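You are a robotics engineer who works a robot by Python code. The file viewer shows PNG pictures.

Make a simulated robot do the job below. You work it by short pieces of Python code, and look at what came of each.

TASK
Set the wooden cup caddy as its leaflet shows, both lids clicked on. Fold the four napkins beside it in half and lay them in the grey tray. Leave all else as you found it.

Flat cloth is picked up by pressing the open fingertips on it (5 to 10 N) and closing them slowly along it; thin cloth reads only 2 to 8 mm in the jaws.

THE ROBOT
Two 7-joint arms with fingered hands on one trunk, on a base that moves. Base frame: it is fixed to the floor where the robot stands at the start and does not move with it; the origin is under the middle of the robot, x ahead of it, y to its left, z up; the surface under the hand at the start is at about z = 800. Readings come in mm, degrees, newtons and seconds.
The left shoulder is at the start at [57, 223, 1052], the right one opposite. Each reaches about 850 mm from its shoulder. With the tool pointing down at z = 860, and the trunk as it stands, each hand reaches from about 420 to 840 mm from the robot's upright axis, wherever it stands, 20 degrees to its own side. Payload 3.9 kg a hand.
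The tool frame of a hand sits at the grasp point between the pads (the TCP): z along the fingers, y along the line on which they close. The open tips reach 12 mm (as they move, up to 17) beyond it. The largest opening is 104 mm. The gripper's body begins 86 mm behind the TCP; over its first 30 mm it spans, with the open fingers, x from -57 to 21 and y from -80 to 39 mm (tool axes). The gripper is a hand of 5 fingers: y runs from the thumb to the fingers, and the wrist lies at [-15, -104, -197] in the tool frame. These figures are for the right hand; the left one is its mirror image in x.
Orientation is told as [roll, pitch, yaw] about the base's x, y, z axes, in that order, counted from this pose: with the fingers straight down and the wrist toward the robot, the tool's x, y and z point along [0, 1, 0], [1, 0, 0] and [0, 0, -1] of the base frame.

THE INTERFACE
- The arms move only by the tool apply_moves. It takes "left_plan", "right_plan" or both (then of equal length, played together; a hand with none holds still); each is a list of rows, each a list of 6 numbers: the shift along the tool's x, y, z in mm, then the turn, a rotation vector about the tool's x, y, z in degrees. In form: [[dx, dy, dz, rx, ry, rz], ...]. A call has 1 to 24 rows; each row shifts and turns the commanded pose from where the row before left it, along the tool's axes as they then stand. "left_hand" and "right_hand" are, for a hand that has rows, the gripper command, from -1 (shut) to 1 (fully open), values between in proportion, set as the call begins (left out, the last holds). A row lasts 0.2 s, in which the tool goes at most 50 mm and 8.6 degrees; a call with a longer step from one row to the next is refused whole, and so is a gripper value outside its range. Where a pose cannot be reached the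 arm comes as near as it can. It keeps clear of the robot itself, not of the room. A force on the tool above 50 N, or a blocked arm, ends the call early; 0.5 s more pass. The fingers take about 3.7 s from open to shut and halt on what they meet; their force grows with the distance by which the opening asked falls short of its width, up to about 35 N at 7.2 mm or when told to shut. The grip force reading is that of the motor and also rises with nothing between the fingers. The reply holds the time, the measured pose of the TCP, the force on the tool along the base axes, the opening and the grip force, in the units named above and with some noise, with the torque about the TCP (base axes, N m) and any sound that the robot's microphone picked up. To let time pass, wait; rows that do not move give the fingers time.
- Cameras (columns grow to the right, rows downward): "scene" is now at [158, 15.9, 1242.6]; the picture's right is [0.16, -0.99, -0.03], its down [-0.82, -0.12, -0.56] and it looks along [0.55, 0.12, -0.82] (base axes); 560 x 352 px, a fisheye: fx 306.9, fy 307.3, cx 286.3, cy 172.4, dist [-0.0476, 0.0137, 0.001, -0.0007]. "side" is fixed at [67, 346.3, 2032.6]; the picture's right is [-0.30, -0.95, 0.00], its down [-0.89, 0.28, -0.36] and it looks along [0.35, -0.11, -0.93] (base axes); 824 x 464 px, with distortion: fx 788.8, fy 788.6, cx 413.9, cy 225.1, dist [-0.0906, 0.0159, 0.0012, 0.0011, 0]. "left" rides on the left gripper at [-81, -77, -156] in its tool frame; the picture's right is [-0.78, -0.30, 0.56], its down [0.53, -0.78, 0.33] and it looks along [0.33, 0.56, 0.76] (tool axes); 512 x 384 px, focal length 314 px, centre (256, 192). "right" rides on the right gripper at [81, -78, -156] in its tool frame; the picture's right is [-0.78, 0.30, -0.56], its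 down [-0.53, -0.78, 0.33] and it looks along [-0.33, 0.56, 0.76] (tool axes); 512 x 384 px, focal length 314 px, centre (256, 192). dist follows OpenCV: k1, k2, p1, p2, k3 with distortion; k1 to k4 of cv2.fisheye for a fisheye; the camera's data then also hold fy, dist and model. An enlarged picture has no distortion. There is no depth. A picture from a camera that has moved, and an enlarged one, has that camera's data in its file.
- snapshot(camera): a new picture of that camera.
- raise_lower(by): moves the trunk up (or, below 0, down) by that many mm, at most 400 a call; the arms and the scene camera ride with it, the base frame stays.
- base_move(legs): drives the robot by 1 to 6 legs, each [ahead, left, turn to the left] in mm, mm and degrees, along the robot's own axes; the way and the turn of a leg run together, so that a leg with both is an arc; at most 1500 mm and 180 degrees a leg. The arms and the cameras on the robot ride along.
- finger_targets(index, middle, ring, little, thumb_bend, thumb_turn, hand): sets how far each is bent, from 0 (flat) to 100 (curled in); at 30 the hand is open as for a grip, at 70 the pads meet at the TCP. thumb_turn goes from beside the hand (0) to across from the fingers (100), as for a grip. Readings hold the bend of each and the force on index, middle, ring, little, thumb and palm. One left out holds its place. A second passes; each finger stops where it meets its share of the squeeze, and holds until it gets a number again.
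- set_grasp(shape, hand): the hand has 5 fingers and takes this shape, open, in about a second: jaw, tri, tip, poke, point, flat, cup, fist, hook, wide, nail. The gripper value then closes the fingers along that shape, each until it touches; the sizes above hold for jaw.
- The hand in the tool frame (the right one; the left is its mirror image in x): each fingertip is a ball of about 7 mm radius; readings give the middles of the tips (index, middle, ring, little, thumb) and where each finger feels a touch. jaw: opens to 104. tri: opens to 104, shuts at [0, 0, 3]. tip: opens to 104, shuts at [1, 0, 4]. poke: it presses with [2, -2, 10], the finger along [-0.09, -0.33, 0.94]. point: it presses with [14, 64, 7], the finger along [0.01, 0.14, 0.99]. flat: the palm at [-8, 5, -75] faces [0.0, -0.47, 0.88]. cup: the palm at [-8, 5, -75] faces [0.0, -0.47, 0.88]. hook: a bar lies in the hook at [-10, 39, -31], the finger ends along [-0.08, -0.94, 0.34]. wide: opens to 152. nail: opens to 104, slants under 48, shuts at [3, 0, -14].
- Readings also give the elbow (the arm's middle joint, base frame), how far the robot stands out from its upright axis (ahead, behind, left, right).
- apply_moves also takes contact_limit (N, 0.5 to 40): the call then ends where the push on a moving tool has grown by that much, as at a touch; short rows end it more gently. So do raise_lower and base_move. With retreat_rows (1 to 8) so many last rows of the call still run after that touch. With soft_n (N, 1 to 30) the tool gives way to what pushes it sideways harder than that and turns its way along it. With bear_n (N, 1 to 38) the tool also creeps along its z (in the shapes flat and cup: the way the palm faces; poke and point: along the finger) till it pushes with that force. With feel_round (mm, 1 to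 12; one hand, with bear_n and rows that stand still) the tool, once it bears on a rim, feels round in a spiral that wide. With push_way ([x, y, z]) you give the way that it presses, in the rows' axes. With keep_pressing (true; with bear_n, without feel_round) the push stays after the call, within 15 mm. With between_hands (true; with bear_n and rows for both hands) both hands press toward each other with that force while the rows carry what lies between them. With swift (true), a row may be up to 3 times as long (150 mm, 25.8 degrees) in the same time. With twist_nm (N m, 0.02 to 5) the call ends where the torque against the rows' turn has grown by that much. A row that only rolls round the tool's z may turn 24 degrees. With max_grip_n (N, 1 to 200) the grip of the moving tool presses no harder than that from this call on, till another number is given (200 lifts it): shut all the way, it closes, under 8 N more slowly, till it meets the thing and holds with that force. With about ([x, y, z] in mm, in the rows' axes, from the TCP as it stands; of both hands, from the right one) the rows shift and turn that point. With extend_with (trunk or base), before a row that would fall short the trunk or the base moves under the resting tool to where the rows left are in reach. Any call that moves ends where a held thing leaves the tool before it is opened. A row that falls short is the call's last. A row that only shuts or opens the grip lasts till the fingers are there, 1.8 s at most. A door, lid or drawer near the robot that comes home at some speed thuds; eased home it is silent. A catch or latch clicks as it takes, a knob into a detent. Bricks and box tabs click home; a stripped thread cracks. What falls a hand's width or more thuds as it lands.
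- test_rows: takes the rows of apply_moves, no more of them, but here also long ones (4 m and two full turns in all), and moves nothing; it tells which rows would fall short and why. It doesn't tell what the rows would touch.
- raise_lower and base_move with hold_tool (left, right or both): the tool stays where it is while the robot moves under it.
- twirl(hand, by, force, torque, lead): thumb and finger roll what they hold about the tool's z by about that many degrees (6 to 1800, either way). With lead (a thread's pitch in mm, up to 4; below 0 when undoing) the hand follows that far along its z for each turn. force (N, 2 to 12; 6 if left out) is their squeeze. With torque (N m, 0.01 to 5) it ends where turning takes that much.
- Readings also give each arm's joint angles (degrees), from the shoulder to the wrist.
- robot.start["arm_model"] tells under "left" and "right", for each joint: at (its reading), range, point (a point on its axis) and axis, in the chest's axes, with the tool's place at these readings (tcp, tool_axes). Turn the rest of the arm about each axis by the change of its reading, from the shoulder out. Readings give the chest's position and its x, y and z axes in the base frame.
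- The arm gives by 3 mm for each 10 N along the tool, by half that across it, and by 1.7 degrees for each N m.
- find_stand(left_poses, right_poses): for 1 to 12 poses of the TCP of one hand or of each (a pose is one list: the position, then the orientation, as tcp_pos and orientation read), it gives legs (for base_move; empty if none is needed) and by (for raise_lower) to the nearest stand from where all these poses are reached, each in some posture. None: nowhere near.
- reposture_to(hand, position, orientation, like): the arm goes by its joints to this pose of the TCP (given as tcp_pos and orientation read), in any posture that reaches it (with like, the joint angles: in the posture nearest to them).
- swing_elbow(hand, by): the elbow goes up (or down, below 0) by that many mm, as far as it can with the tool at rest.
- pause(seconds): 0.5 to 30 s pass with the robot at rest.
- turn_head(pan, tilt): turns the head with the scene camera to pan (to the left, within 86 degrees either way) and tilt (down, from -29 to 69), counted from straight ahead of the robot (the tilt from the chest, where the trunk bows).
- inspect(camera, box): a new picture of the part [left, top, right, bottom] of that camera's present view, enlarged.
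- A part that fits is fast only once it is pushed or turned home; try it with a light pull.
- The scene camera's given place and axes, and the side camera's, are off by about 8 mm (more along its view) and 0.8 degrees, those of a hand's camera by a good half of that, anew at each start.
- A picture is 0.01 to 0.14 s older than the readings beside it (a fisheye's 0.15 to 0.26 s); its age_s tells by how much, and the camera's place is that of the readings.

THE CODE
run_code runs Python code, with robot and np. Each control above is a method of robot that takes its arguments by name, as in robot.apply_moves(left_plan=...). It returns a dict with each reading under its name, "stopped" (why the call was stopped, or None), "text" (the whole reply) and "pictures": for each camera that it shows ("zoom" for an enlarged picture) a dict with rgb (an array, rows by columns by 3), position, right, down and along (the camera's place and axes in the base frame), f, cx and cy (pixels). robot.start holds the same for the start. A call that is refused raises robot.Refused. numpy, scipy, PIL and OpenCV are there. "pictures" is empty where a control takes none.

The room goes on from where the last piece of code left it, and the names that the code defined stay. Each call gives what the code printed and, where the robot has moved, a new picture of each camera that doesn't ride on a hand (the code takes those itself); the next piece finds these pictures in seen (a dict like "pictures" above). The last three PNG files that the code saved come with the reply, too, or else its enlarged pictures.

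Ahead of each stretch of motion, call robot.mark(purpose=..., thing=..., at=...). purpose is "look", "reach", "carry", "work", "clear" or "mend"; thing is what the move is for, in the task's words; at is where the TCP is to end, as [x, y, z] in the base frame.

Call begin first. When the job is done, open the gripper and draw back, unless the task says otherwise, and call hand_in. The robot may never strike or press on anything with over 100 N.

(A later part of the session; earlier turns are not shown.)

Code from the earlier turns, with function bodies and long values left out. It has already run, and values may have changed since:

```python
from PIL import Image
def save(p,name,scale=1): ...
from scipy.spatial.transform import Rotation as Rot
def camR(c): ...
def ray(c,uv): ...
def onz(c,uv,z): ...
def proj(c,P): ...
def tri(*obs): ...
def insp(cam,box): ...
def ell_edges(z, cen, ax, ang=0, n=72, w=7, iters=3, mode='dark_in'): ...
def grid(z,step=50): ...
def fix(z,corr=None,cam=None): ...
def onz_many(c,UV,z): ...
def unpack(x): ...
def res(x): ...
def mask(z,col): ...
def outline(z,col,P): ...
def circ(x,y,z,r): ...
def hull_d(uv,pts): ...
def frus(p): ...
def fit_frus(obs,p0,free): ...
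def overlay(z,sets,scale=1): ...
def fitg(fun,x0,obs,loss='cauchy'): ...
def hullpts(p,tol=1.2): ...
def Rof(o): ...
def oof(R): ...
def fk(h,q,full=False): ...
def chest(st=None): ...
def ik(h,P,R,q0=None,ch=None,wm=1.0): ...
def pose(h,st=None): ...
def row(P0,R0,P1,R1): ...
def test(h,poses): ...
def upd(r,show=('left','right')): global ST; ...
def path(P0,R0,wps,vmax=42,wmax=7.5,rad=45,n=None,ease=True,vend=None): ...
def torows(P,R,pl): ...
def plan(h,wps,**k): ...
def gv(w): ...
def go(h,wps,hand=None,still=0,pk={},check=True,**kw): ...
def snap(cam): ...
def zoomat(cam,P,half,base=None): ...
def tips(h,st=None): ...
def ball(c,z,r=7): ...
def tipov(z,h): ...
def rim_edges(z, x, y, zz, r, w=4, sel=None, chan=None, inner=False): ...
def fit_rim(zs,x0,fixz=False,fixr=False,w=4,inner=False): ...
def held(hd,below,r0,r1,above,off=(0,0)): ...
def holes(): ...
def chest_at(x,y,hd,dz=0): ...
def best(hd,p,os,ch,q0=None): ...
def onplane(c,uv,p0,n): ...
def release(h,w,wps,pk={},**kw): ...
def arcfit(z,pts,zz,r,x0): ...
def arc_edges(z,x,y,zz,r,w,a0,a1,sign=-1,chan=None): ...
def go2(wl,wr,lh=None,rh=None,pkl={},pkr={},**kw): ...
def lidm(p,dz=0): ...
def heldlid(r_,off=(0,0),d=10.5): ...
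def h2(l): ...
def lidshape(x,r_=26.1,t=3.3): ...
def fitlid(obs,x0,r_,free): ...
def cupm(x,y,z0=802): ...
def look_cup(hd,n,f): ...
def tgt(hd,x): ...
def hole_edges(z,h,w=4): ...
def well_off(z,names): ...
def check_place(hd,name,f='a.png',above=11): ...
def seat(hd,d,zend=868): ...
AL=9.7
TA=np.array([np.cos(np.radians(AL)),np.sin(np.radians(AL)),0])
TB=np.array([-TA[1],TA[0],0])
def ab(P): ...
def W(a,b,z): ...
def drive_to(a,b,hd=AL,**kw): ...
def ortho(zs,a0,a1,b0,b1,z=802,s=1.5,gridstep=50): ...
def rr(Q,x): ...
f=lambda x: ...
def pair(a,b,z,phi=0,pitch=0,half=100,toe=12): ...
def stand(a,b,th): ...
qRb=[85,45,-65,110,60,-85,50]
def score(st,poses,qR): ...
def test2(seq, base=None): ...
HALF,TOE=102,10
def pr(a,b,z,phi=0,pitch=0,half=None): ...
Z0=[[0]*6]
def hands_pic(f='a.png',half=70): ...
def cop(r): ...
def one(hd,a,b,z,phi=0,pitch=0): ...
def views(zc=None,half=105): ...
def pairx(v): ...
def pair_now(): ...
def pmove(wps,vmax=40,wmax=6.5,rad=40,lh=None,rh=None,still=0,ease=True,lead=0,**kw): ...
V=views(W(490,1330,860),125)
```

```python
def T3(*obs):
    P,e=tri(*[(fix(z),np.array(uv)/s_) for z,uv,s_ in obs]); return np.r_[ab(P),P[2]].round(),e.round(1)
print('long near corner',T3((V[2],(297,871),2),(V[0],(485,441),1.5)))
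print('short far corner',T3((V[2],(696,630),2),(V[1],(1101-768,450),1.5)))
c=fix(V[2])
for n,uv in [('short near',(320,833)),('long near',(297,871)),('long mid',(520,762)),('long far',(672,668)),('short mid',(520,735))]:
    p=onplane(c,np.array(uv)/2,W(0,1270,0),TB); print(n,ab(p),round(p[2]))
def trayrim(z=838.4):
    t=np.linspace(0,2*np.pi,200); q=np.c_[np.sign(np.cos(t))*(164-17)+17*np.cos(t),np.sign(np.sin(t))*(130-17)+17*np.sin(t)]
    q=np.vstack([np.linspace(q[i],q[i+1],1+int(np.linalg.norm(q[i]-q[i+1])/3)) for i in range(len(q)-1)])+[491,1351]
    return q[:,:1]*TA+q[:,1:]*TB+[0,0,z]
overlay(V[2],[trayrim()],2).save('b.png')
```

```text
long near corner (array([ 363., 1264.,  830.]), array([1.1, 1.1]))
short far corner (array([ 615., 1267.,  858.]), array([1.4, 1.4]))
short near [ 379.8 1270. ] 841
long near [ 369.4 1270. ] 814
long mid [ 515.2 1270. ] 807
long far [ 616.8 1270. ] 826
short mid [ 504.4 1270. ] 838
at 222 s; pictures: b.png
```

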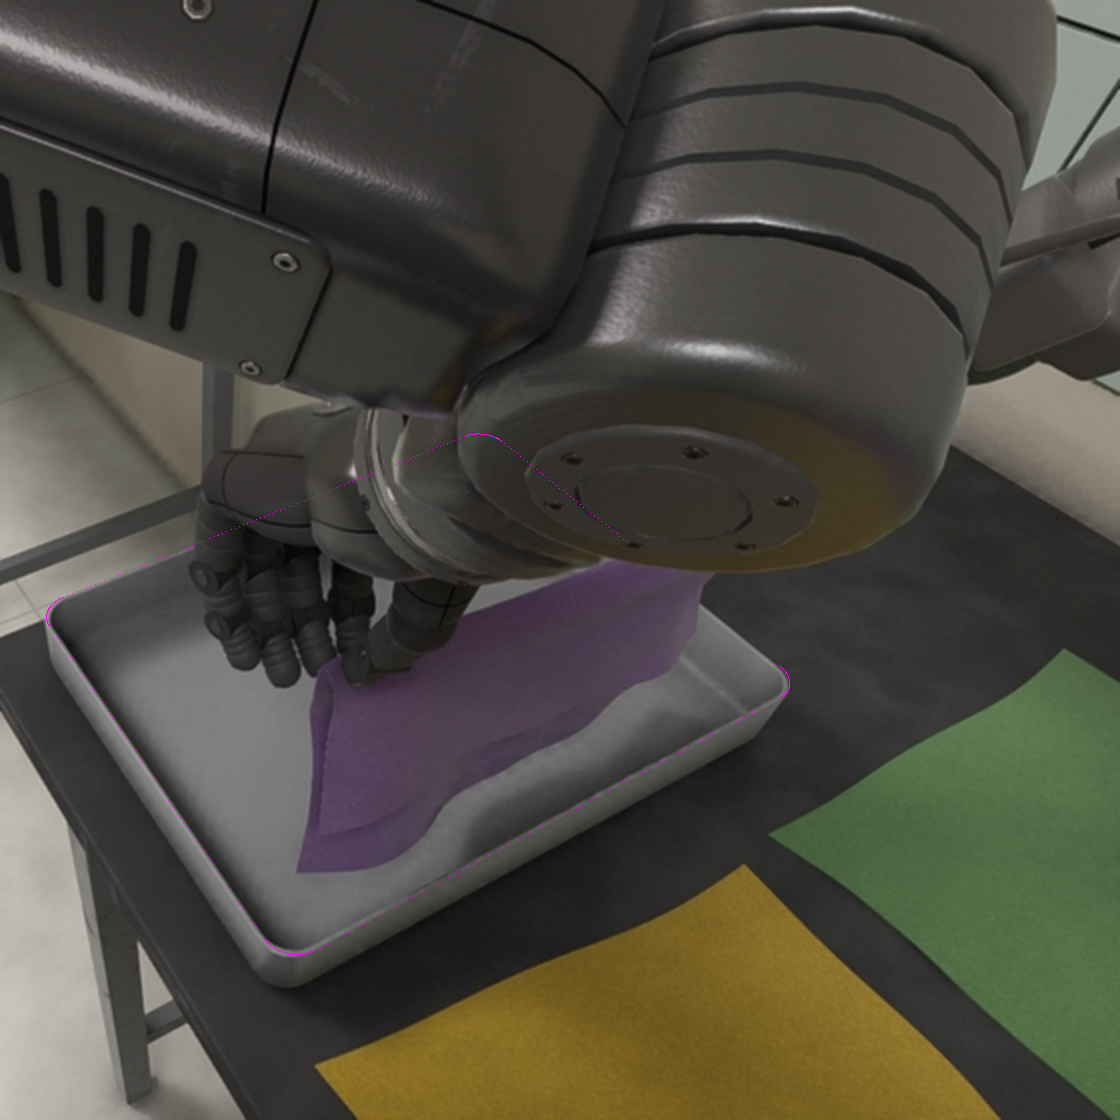

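```python
r=pmove([(485,1276,942,90,0,101,-24,0),(485,1306,923,90,0,101,-24,0),(485,1277,907,90,0,101,-24,0)],vmax=10,rad=8,still=1)
V=views(W(470,1310,840),95)
```

```text
t=224.7 stopped=None
 left: pos [163.4, 1324.0, 906.9] ori [-0.3, -0.1, 89.7] F [1.5, 0.3, -0.2] w 7.4 gf 14.7 ff [0.0, 0.0, 0.1, 0.1, 0.0, 0.0]
   q [126.9, 5.7, -104.3, 111.4, 82.7, -93.7, 129.8] elbow [-100.0, 1371.0, 1198.0]
 right: pos [362.6, 1357.2, 883.2] ori [0.1, 0.0, 109.9] F [-1.9, 0.1, -0.5] w 0.0 gf 15.0 ff [0.0, 0.0, 0.0, 0.1, 0.1, 0.0]
   q [79.4, 48.6, -56.3, 100.2, 80.4, -72.9, -1.4] elbow [482.0, 986.0, 983.0]
  left joints allow a turn about the tool's z of: [270.0, -80.0]
  right joints allow a turn about the tool's z of: [180.0, -150.0]
pair [ 485.1 1277.7  906.9   90.1   -0.   101.   -23.7   -1.2]
at 225 s; pictures: scene, side, b.png, a.png
```

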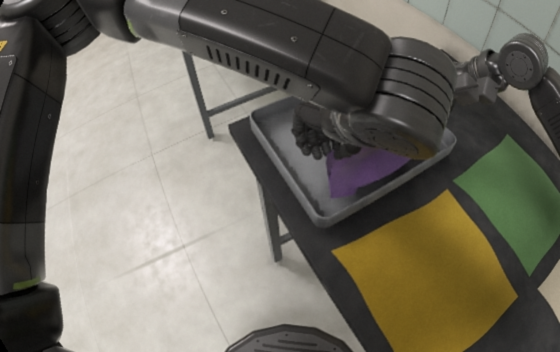

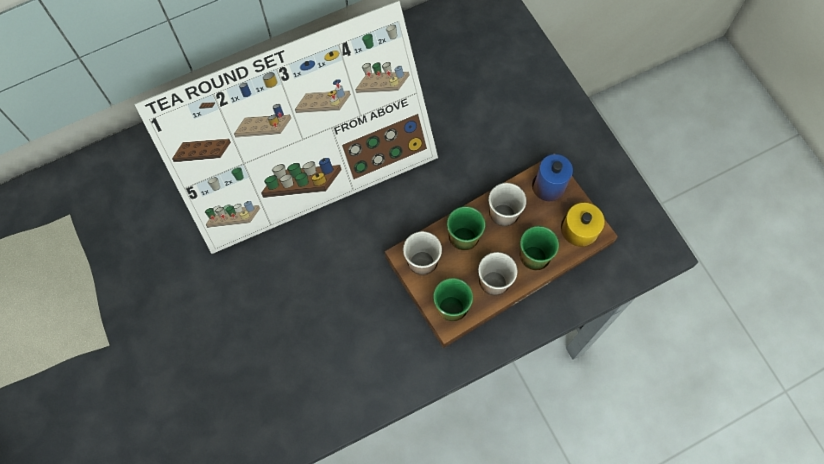

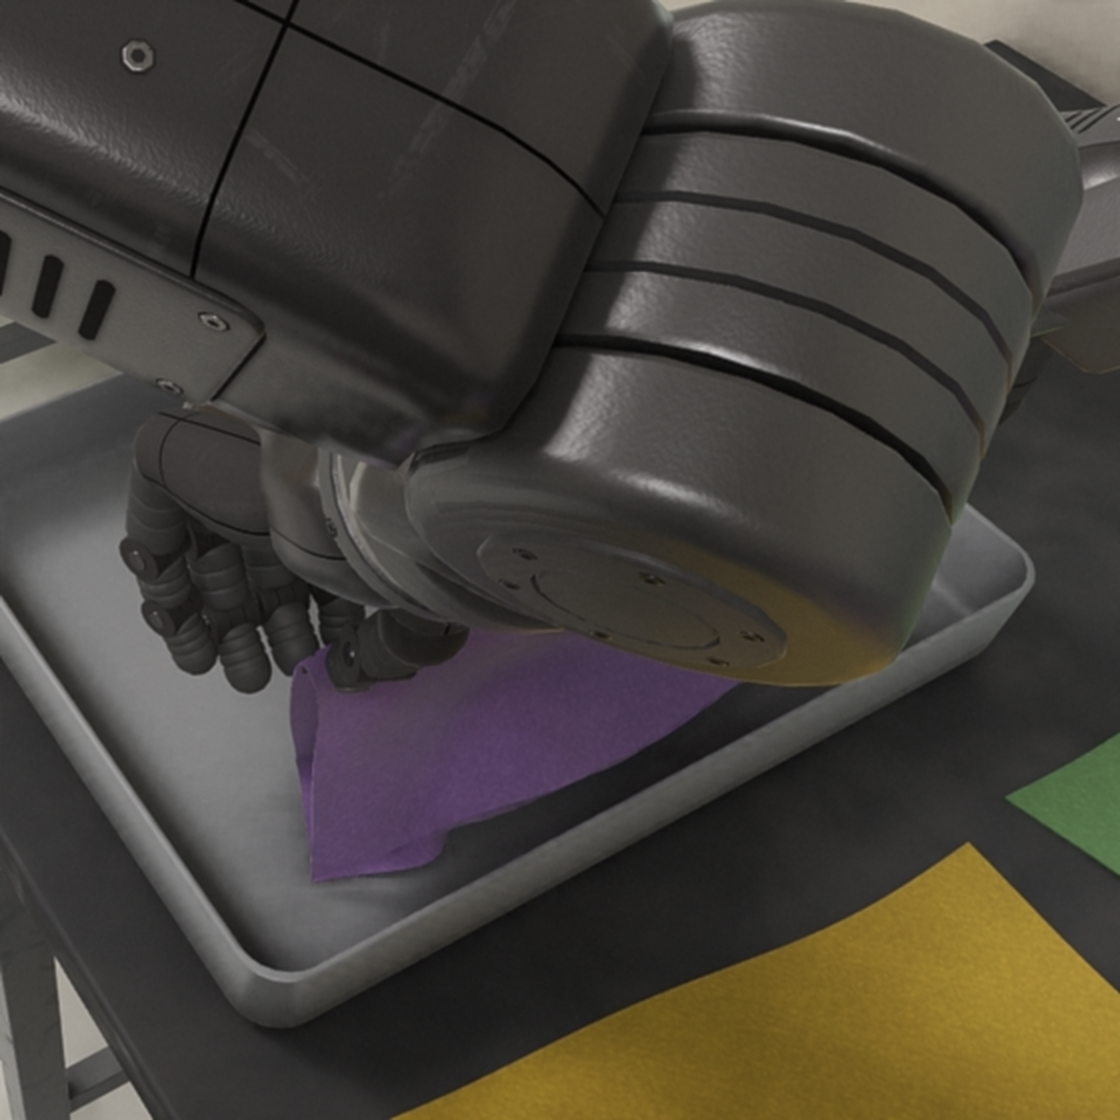

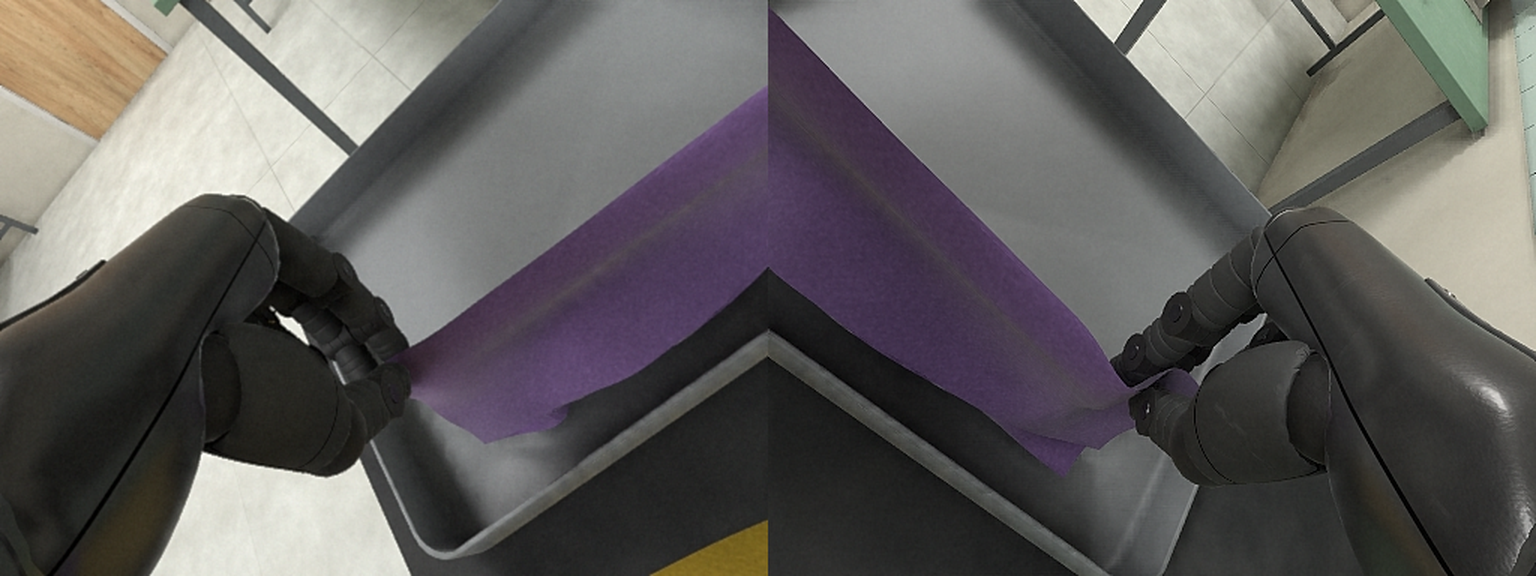

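```python
r=pmove([(485,1305,897,90,0,101,-22,-8),(485,1337,870,90,4,101,-15,-17),(485,1364,826,90,10,101,0,-22)],vmax=12,rad=20,still=1)
V=views(W(470,1330,820),95)
```

```text
t=227.7 stopped=None
 left: pos [148.5, 1409.2, 825.8] ori [-1.8, 9.7, 89.3] F [2.7, -0.1, 0.0] w 7.4 gf 15.1 ff [0.0, 0.0, 0.1, 0.0, 0.0, 0.0]
   q [115.5, 17.3, -111.3, 104.1, 74.8, -79.9, 116.3] elbow [-153.0, 1413.0, 1135.0]
 right: pos [351.4, 1422.2, 825.5] ori [1.6, 9.7, 109.8] F [-3.4, 0.3, 0.3] w 0.0 gf 15.5 ff [0.1, 0.0, 0.1, 0.1, 0.1, 0.0]
   q [81.8, 32.5, -63.0, 78.9, 75.8, -76.4, -5.8] elbow [442.0, 1069.0, 975.0]
  left joints allow a turn about the tool's z of: [240.0, -110.0]
  right joints allow a turn about the tool's z of: [150.0, -60.0]
pair [ 484.9 1363.8  825.8   89.9    9.8  101.1   -0.3  -20.8]
at 228 s; pictures: scene, side, b.png, a.png
```

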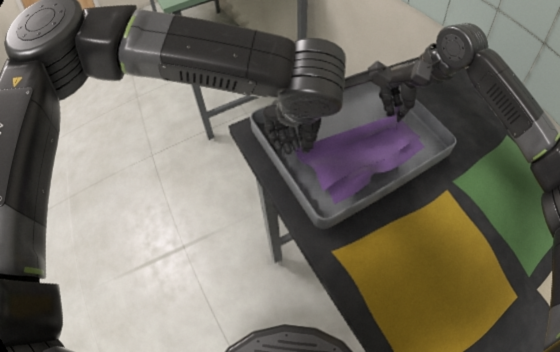

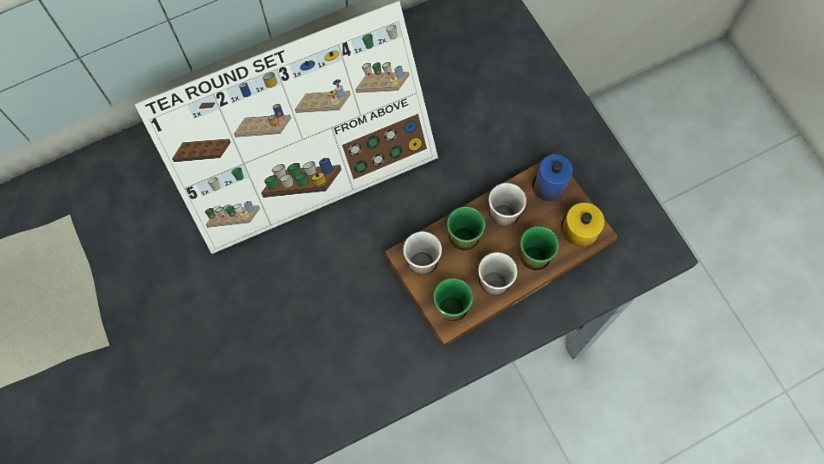

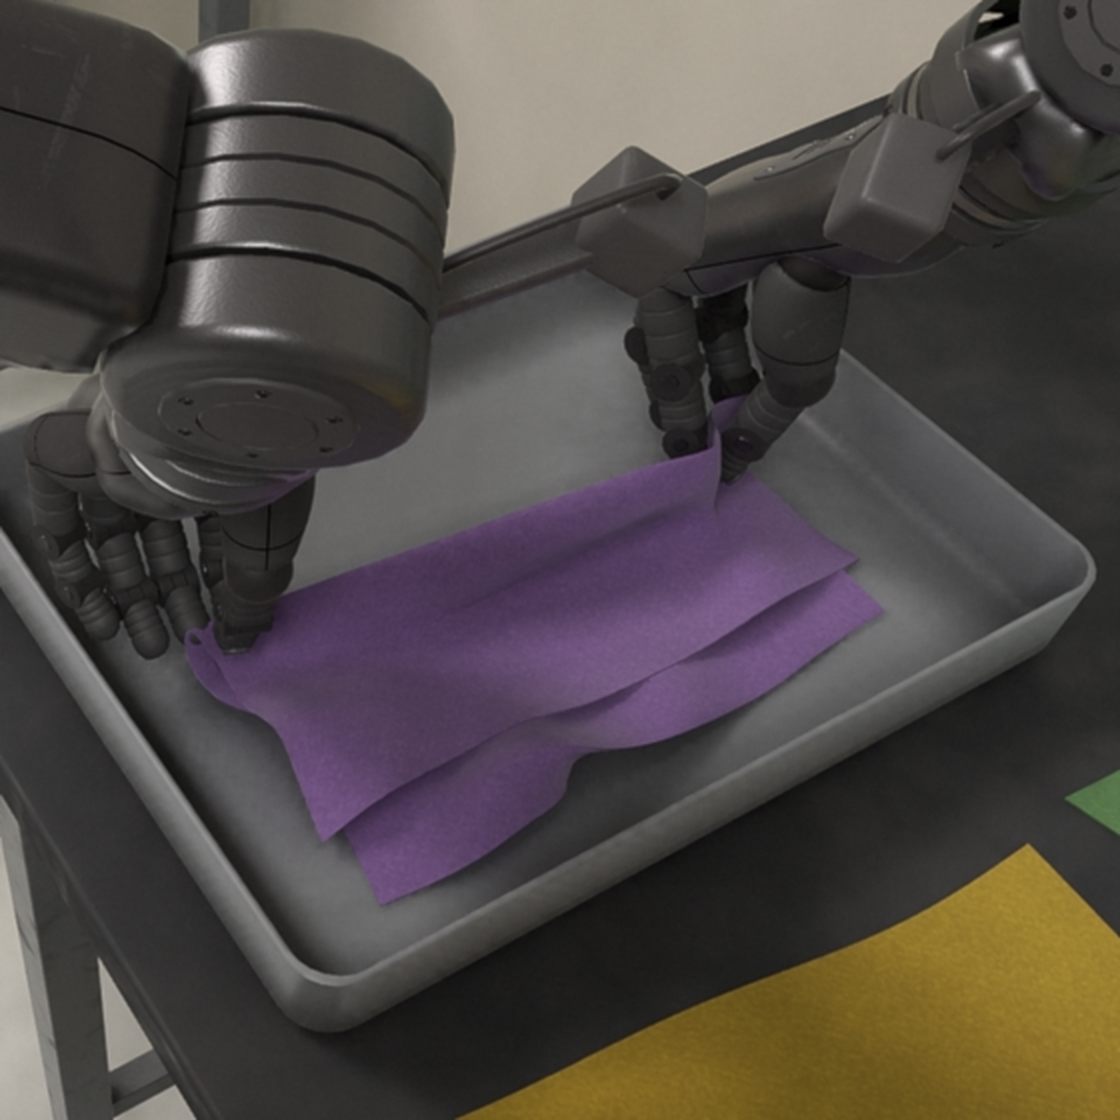

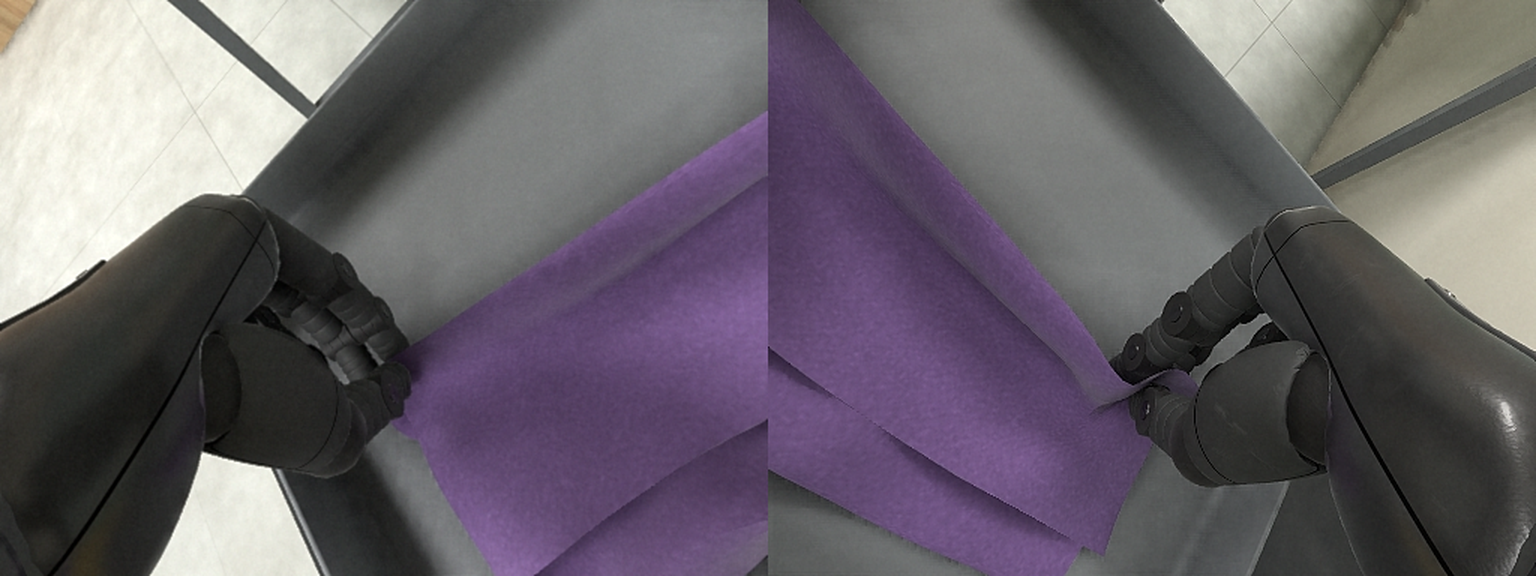

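```python
c=fix(V[2])
for n,uv,zz in [('bot near',(381,904),806),('bot mid',(590,752),812),('bot mid2',(660,743),806),('bot far',(884,611),806),('top near',(324,841),812),('top far',(859,560),812)]:
    print(n,ab(onz(c,np.array(uv)/2,zz)))
print(T3((V[2],(859,560),2),(V[1],(1105-768,555),1.5)))
ortho([V[2]],310,670,1200,1500,z=807,s=2.5)[0].save('b.png')
```

```text
bot near [ 372.6 1251.8]
bot mid [ 465.4 1262.7]
bot mid2 [ 492.5 1256.1]
bot far [ 601.9 1261. ]
top near [ 367.2 1278.4]
top far [ 606.2 1281.2]
(array([ 618., 1285.,  802.]), array([2.3, 2.3]))
at 228 s; pictures: b.png
```

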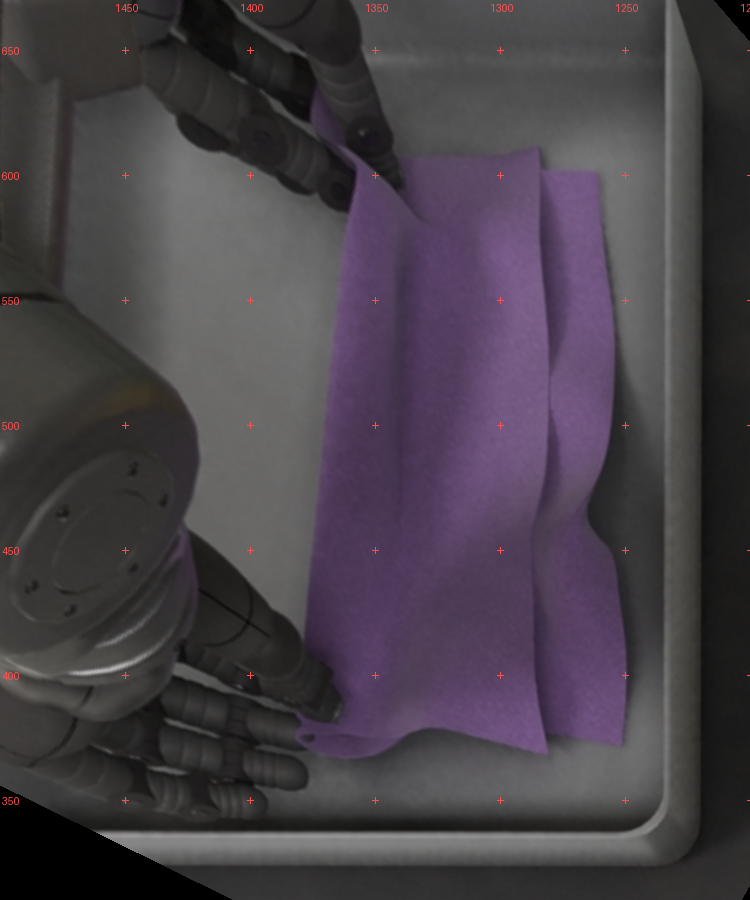

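```python
robot.mark(purpose='work',thing='purple napkin',at=list(pairx([485,1314,826,90,10,101,0,-24])['left'][0]))
r=pmove([(486,1314,826,90,10,100.5,0,-23)],vmax=8,still=1)
V=views(W(480,1300,820),95)
```

```text
t=229.9 stopped=None
 left: pos [159.6, 1359.8, 826.9] ori [-1.5, 10.1, 89.8] F [2.0, 0.1, 0.4] w 7.2 gf 14.6 ff [0.0, 0.0, 0.0, 0.1, 0.0, 0.1]
   q [116.4, 12.3, -109.7, 107.5, 77.1, -82.9, 123.8] elbow [-126.0, 1405.0, 1139.0]
 right: pos [360.1, 1371.5, 827.0] ori [1.9, 9.9, 109.7] F [-3.6, 0.6, 0.9] w 0.0 gf 15.2 ff [0.0, 0.0, 0.1, 0.1, 0.1, 0.0]
   q [80.1, 41.5, -62.8, 90.6, 78.2, -76.7, -2.5] elbow [467.0, 1024.0, 974.0]
  left joints allow a turn about the tool's z of: [260.0, -100.0]
  right joints allow a turn about the tool's z of: [180.0, -90.0]
pair [ 486.2 1313.6  826.9   90.1   10.1   99.8    0.1  -22.4]
at 230 s; pictures: scene, side, b.png, a.png
```

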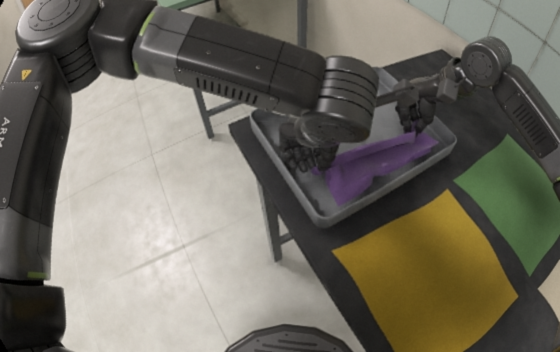

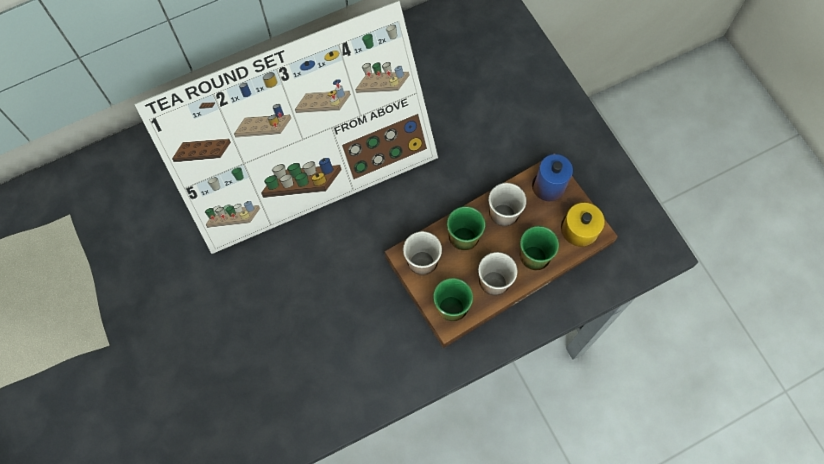

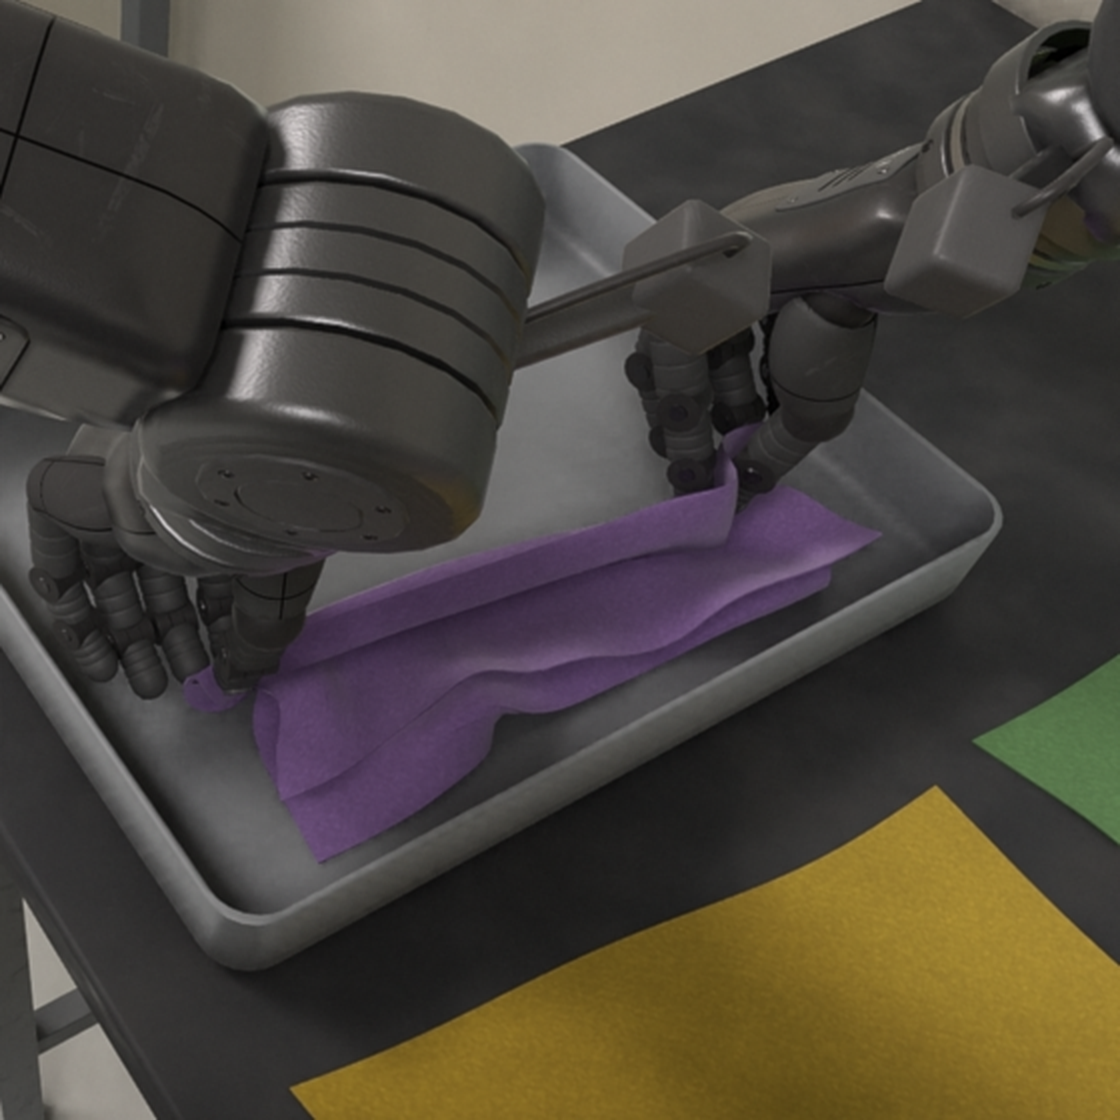

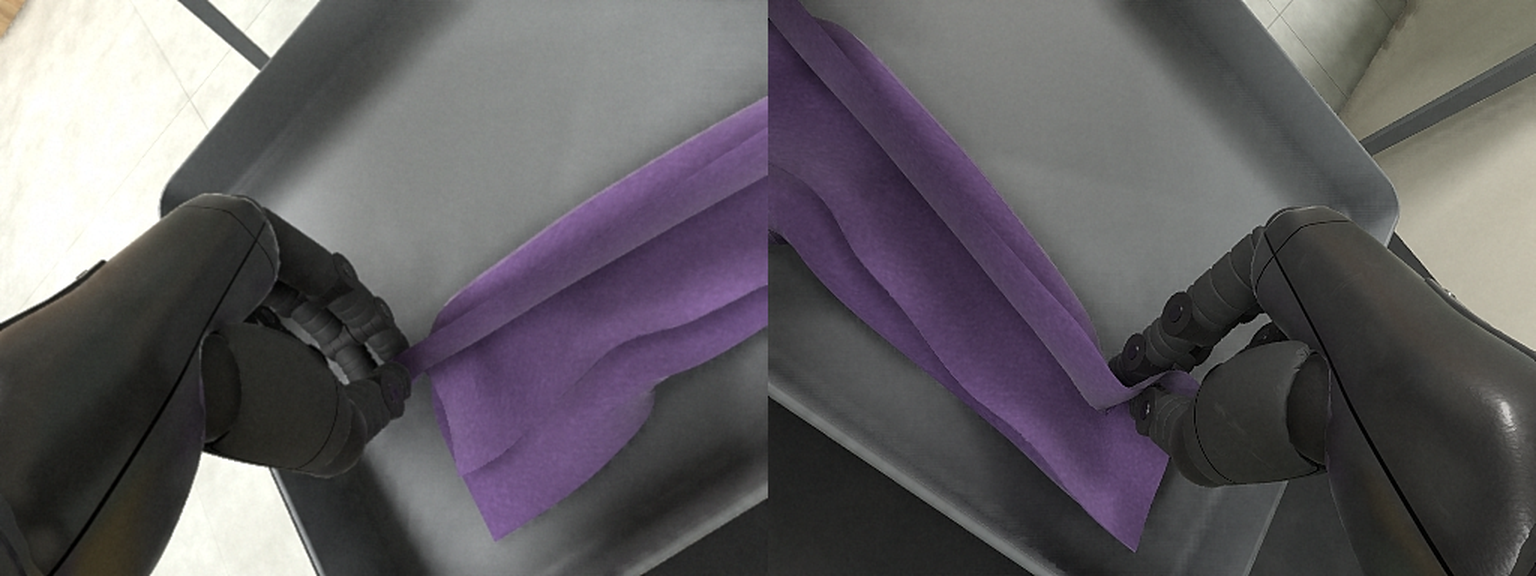

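```python
robot.mark(purpose='mend',thing='purple napkin',at=list(pairx([486,1250,908,90,0,101,-24,0])['left'][0]))
r=pmove([(486,1310,880,90,3,100.5,-16,-14),(486,1280,917,90,0,100.5,-24,0),(486,1252,915,90,0,100.5,-24,0),(486,1250,905,90,0,100.5,-24,0)],vmax=14,rad=12,still=1)
V=views(W(480,1280,840),95)
```

```text
t=232.8 stopped=None
 left: pos [168.6, 1297.8, 904.2] ori [-0.1, -0.2, 90.0] F [1.8, 0.6, -0.1] w 7.2 gf 15.0 ff [0.0, 0.0, 0.0, 0.0, 0.1, 0.0]
   q [126.7, 2.1, -103.0, 111.8, 84.3, -95.3, 133.7] elbow [-81.0, 1361.0, 1198.0]
 right: pos [368.3, 1330.7, 880.1] ori [-0.2, 0.5, 109.6] F [-2.3, 0.4, -0.2] w 0.0 gf 15.1 ff [0.0, 0.0, 0.0, 0.0, 0.0, 0.0]
   q [77.7, 53.2, -55.8, 104.9, 81.4, -72.4, -0.7] elbow [489.0, 960.0, 985.0]
  left joints allow a turn about the tool's z of: [280.0, -70.0]
  right joints allow a turn about the tool's z of: [190.0, -160.0]
pair [ 486.  1251.   904.2   90.1    0.1  101.2  -24.1   -1.6]
at 233 s; pictures: scene, side, b.png, a.png
```

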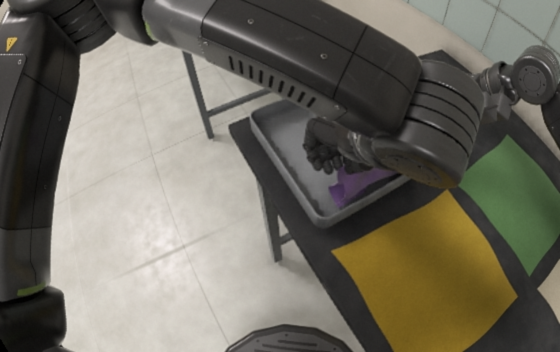

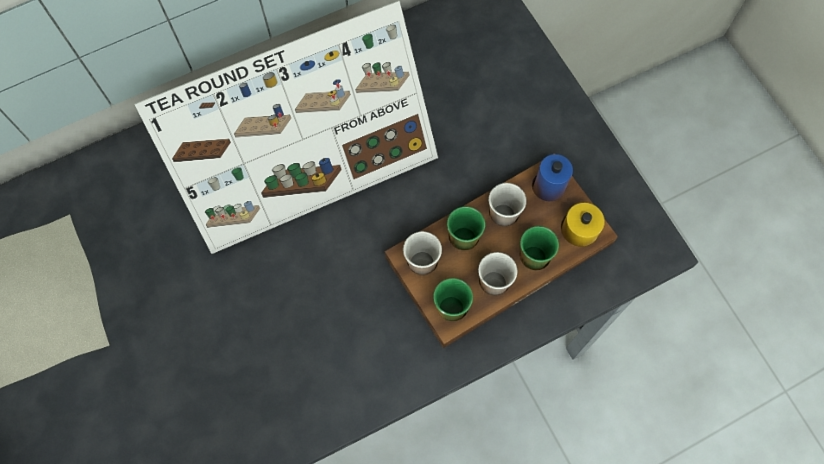

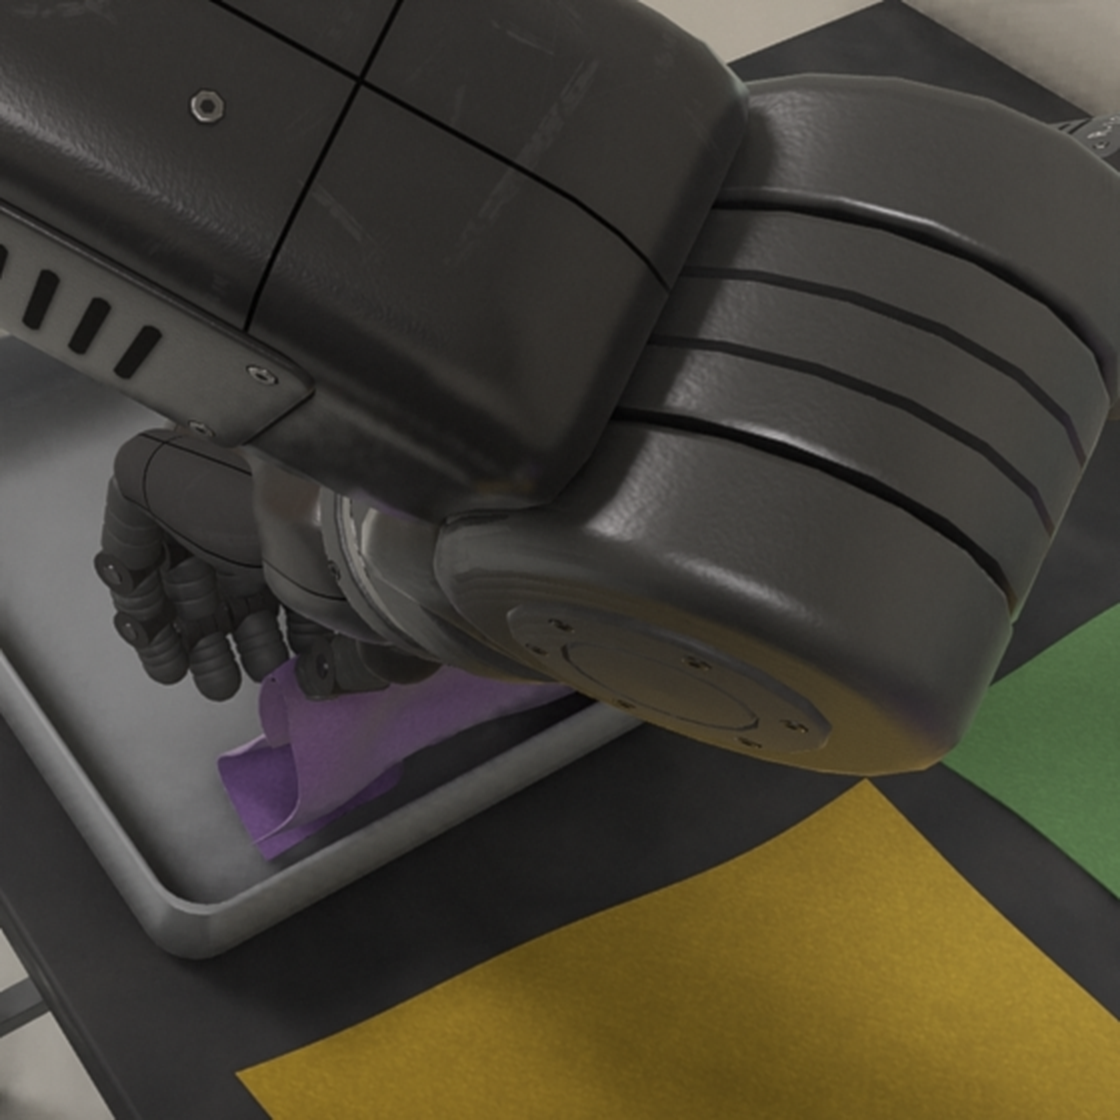

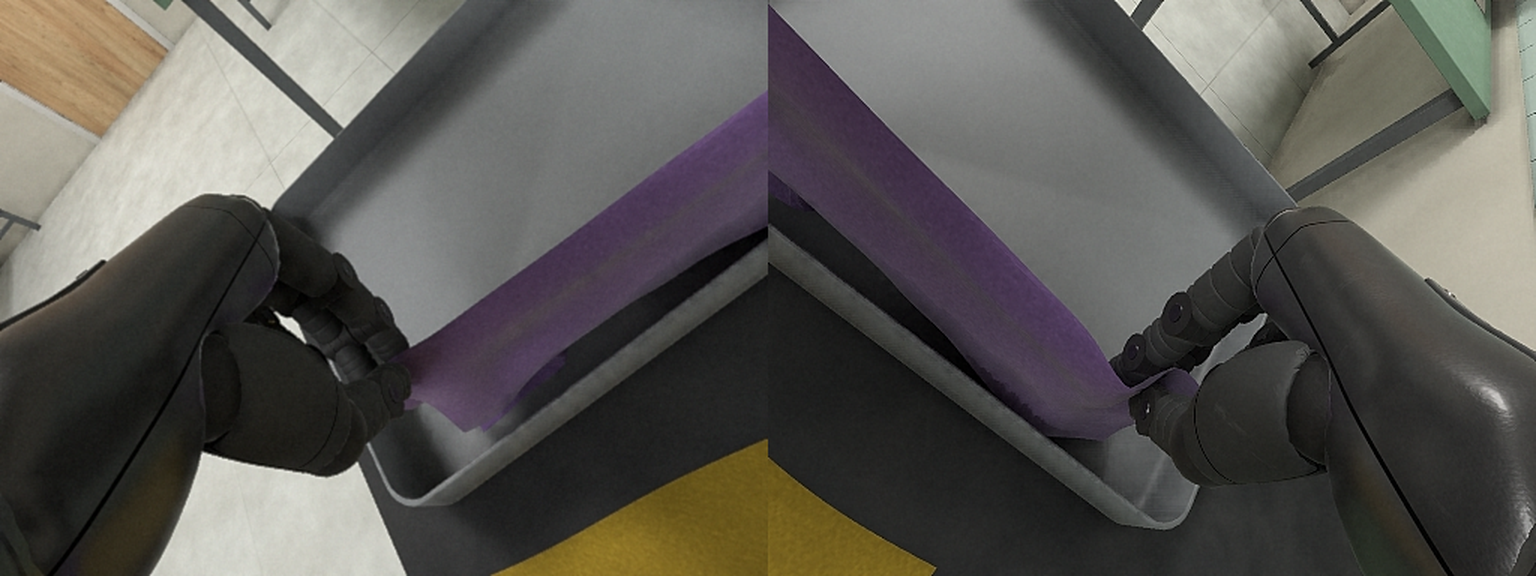

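```python
print('top corner',T3((V[2],(254,846),2),(V[0],(462,431),1.5)),'bottom corner',T3((V[2],(269,860),2),(V[0],(487,431),1.5)), ab(onz(fix(V[2]),(109,380),806)))
z=zoomat('scene',W(400,1260,840),38); save(z,'b.png',2)
o=[zoomat('left',W(420,1255,830),85)['rgb'],zoomat('right',W(560,1255,830),85)['rgb']]
Image.fromarray(np.hstack(o)).resize((1536,576),Image.LANCZOS).point(lambda v:min(255,int(v*1.8))).save('a.png')
```

```text
top corner (array([ 369., 1243.,  815.]), array([0.4, 0.4])) bottom corner (array([ 377., 1241.,  800.]), array([1.4, 1.4])) [ 381.4 1281.8]
at 233 s; pictures: b.png, a.png
```

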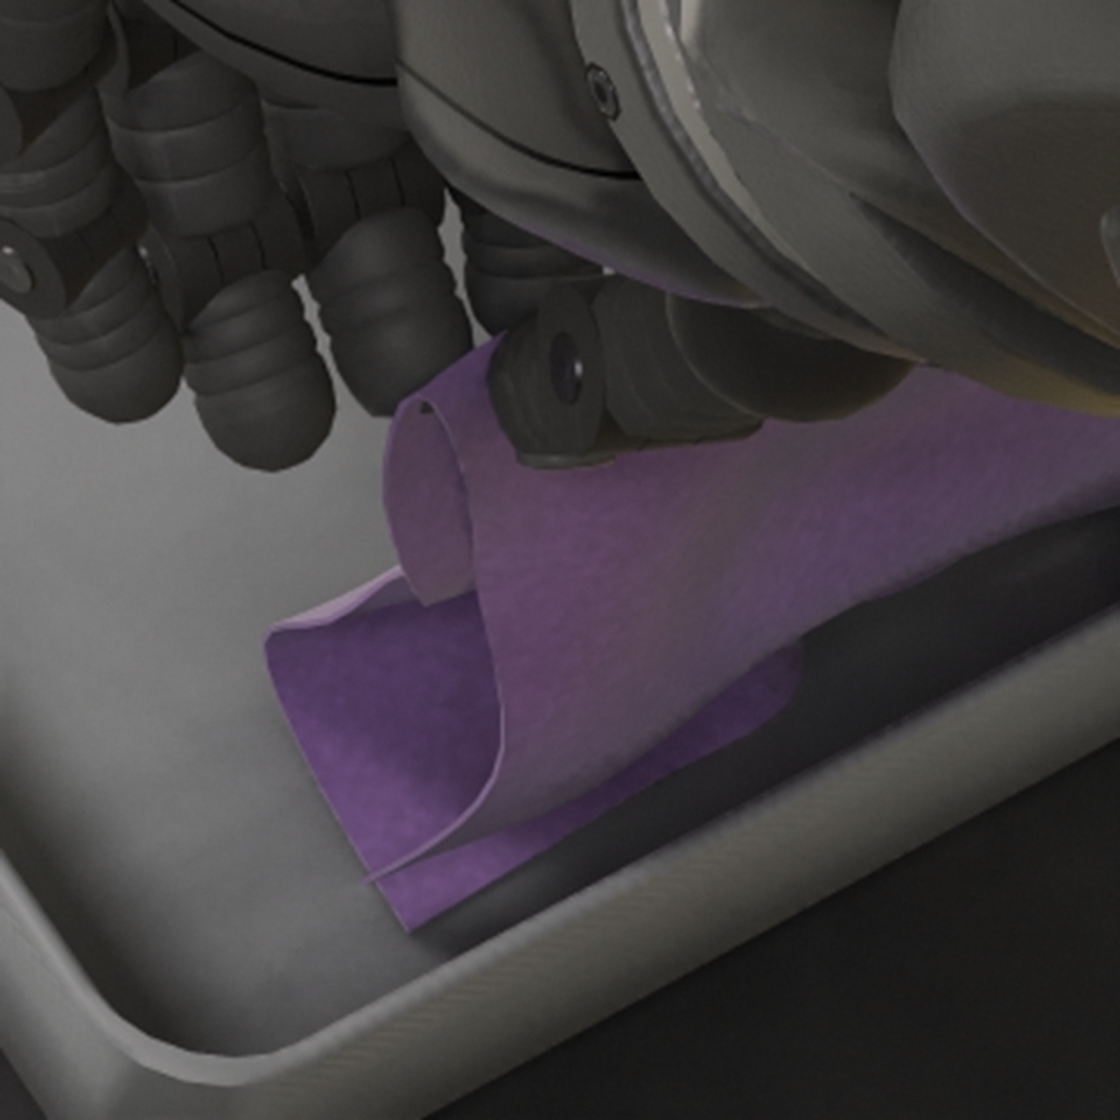

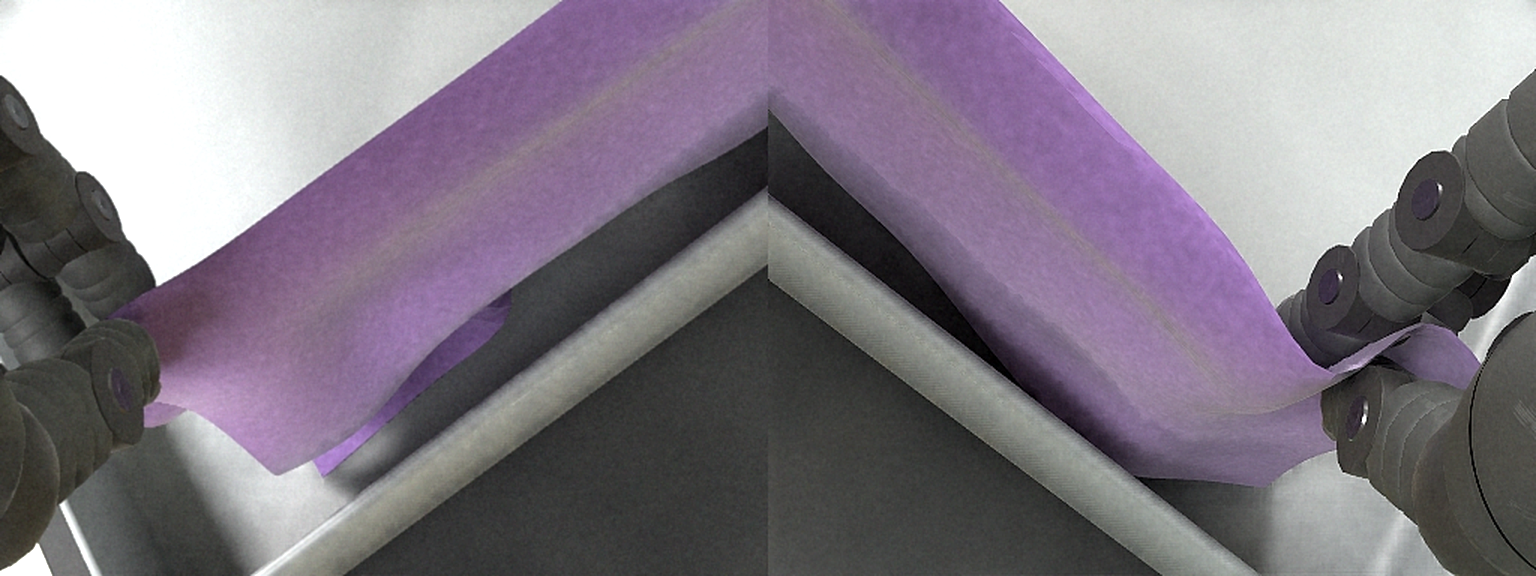

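```python
robot.mark(purpose='carry',thing='purple napkin',at=list(pairx([486,1326,828,90,10,101,0,-23])['left'][0]))
r=pmove([(486,1277,902,90,0,100.5,-24,-2),(486,1305,876,90,4,100.5,-16,-13),(486,1326,828,90,10,100,0,-23)],vmax=12,rad=14,still=1)
V=views(W(480,1300,820),95)
```

```text
t=236.0 stopped=None
 left: pos [157.2, 1371.2, 829.8] ori [-1.8, 9.8, 89.2] F [0.1, -0.1, 3.4] w 7.4 gf 14.8 ff [0.0, 0.1, 0.1, 0.0, 0.0, 0.0]
   q [116.6, 13.7, -109.9, 107.1, 76.5, -82.2, 121.7] elbow [-133.0, 1407.0, 1139.0]
 right: pos [357.2, 1383.7, 828.5] ori [1.7, 9.2, 110.1] F [-2.2, 0.6, 0.5] w 0.0 gf 15.3 ff [0.0, 0.0, 0.0, 0.1, 0.1, 0.0]
   q [79.9, 39.5, -61.8, 88.5, 77.3, -76.8, -3.5] elbow [462.0, 1034.0, 971.0]
  left joints allow a turn about the tool's z of: [250.0, -100.0]
  right joints allow a turn about the tool's z of: [170.0, -80.0]
pair [ 485.6 1325.   829.8   90.     9.7   99.6   -1.3  -21.2]
at 236 s; pictures: scene, side, b.png, a.png
```

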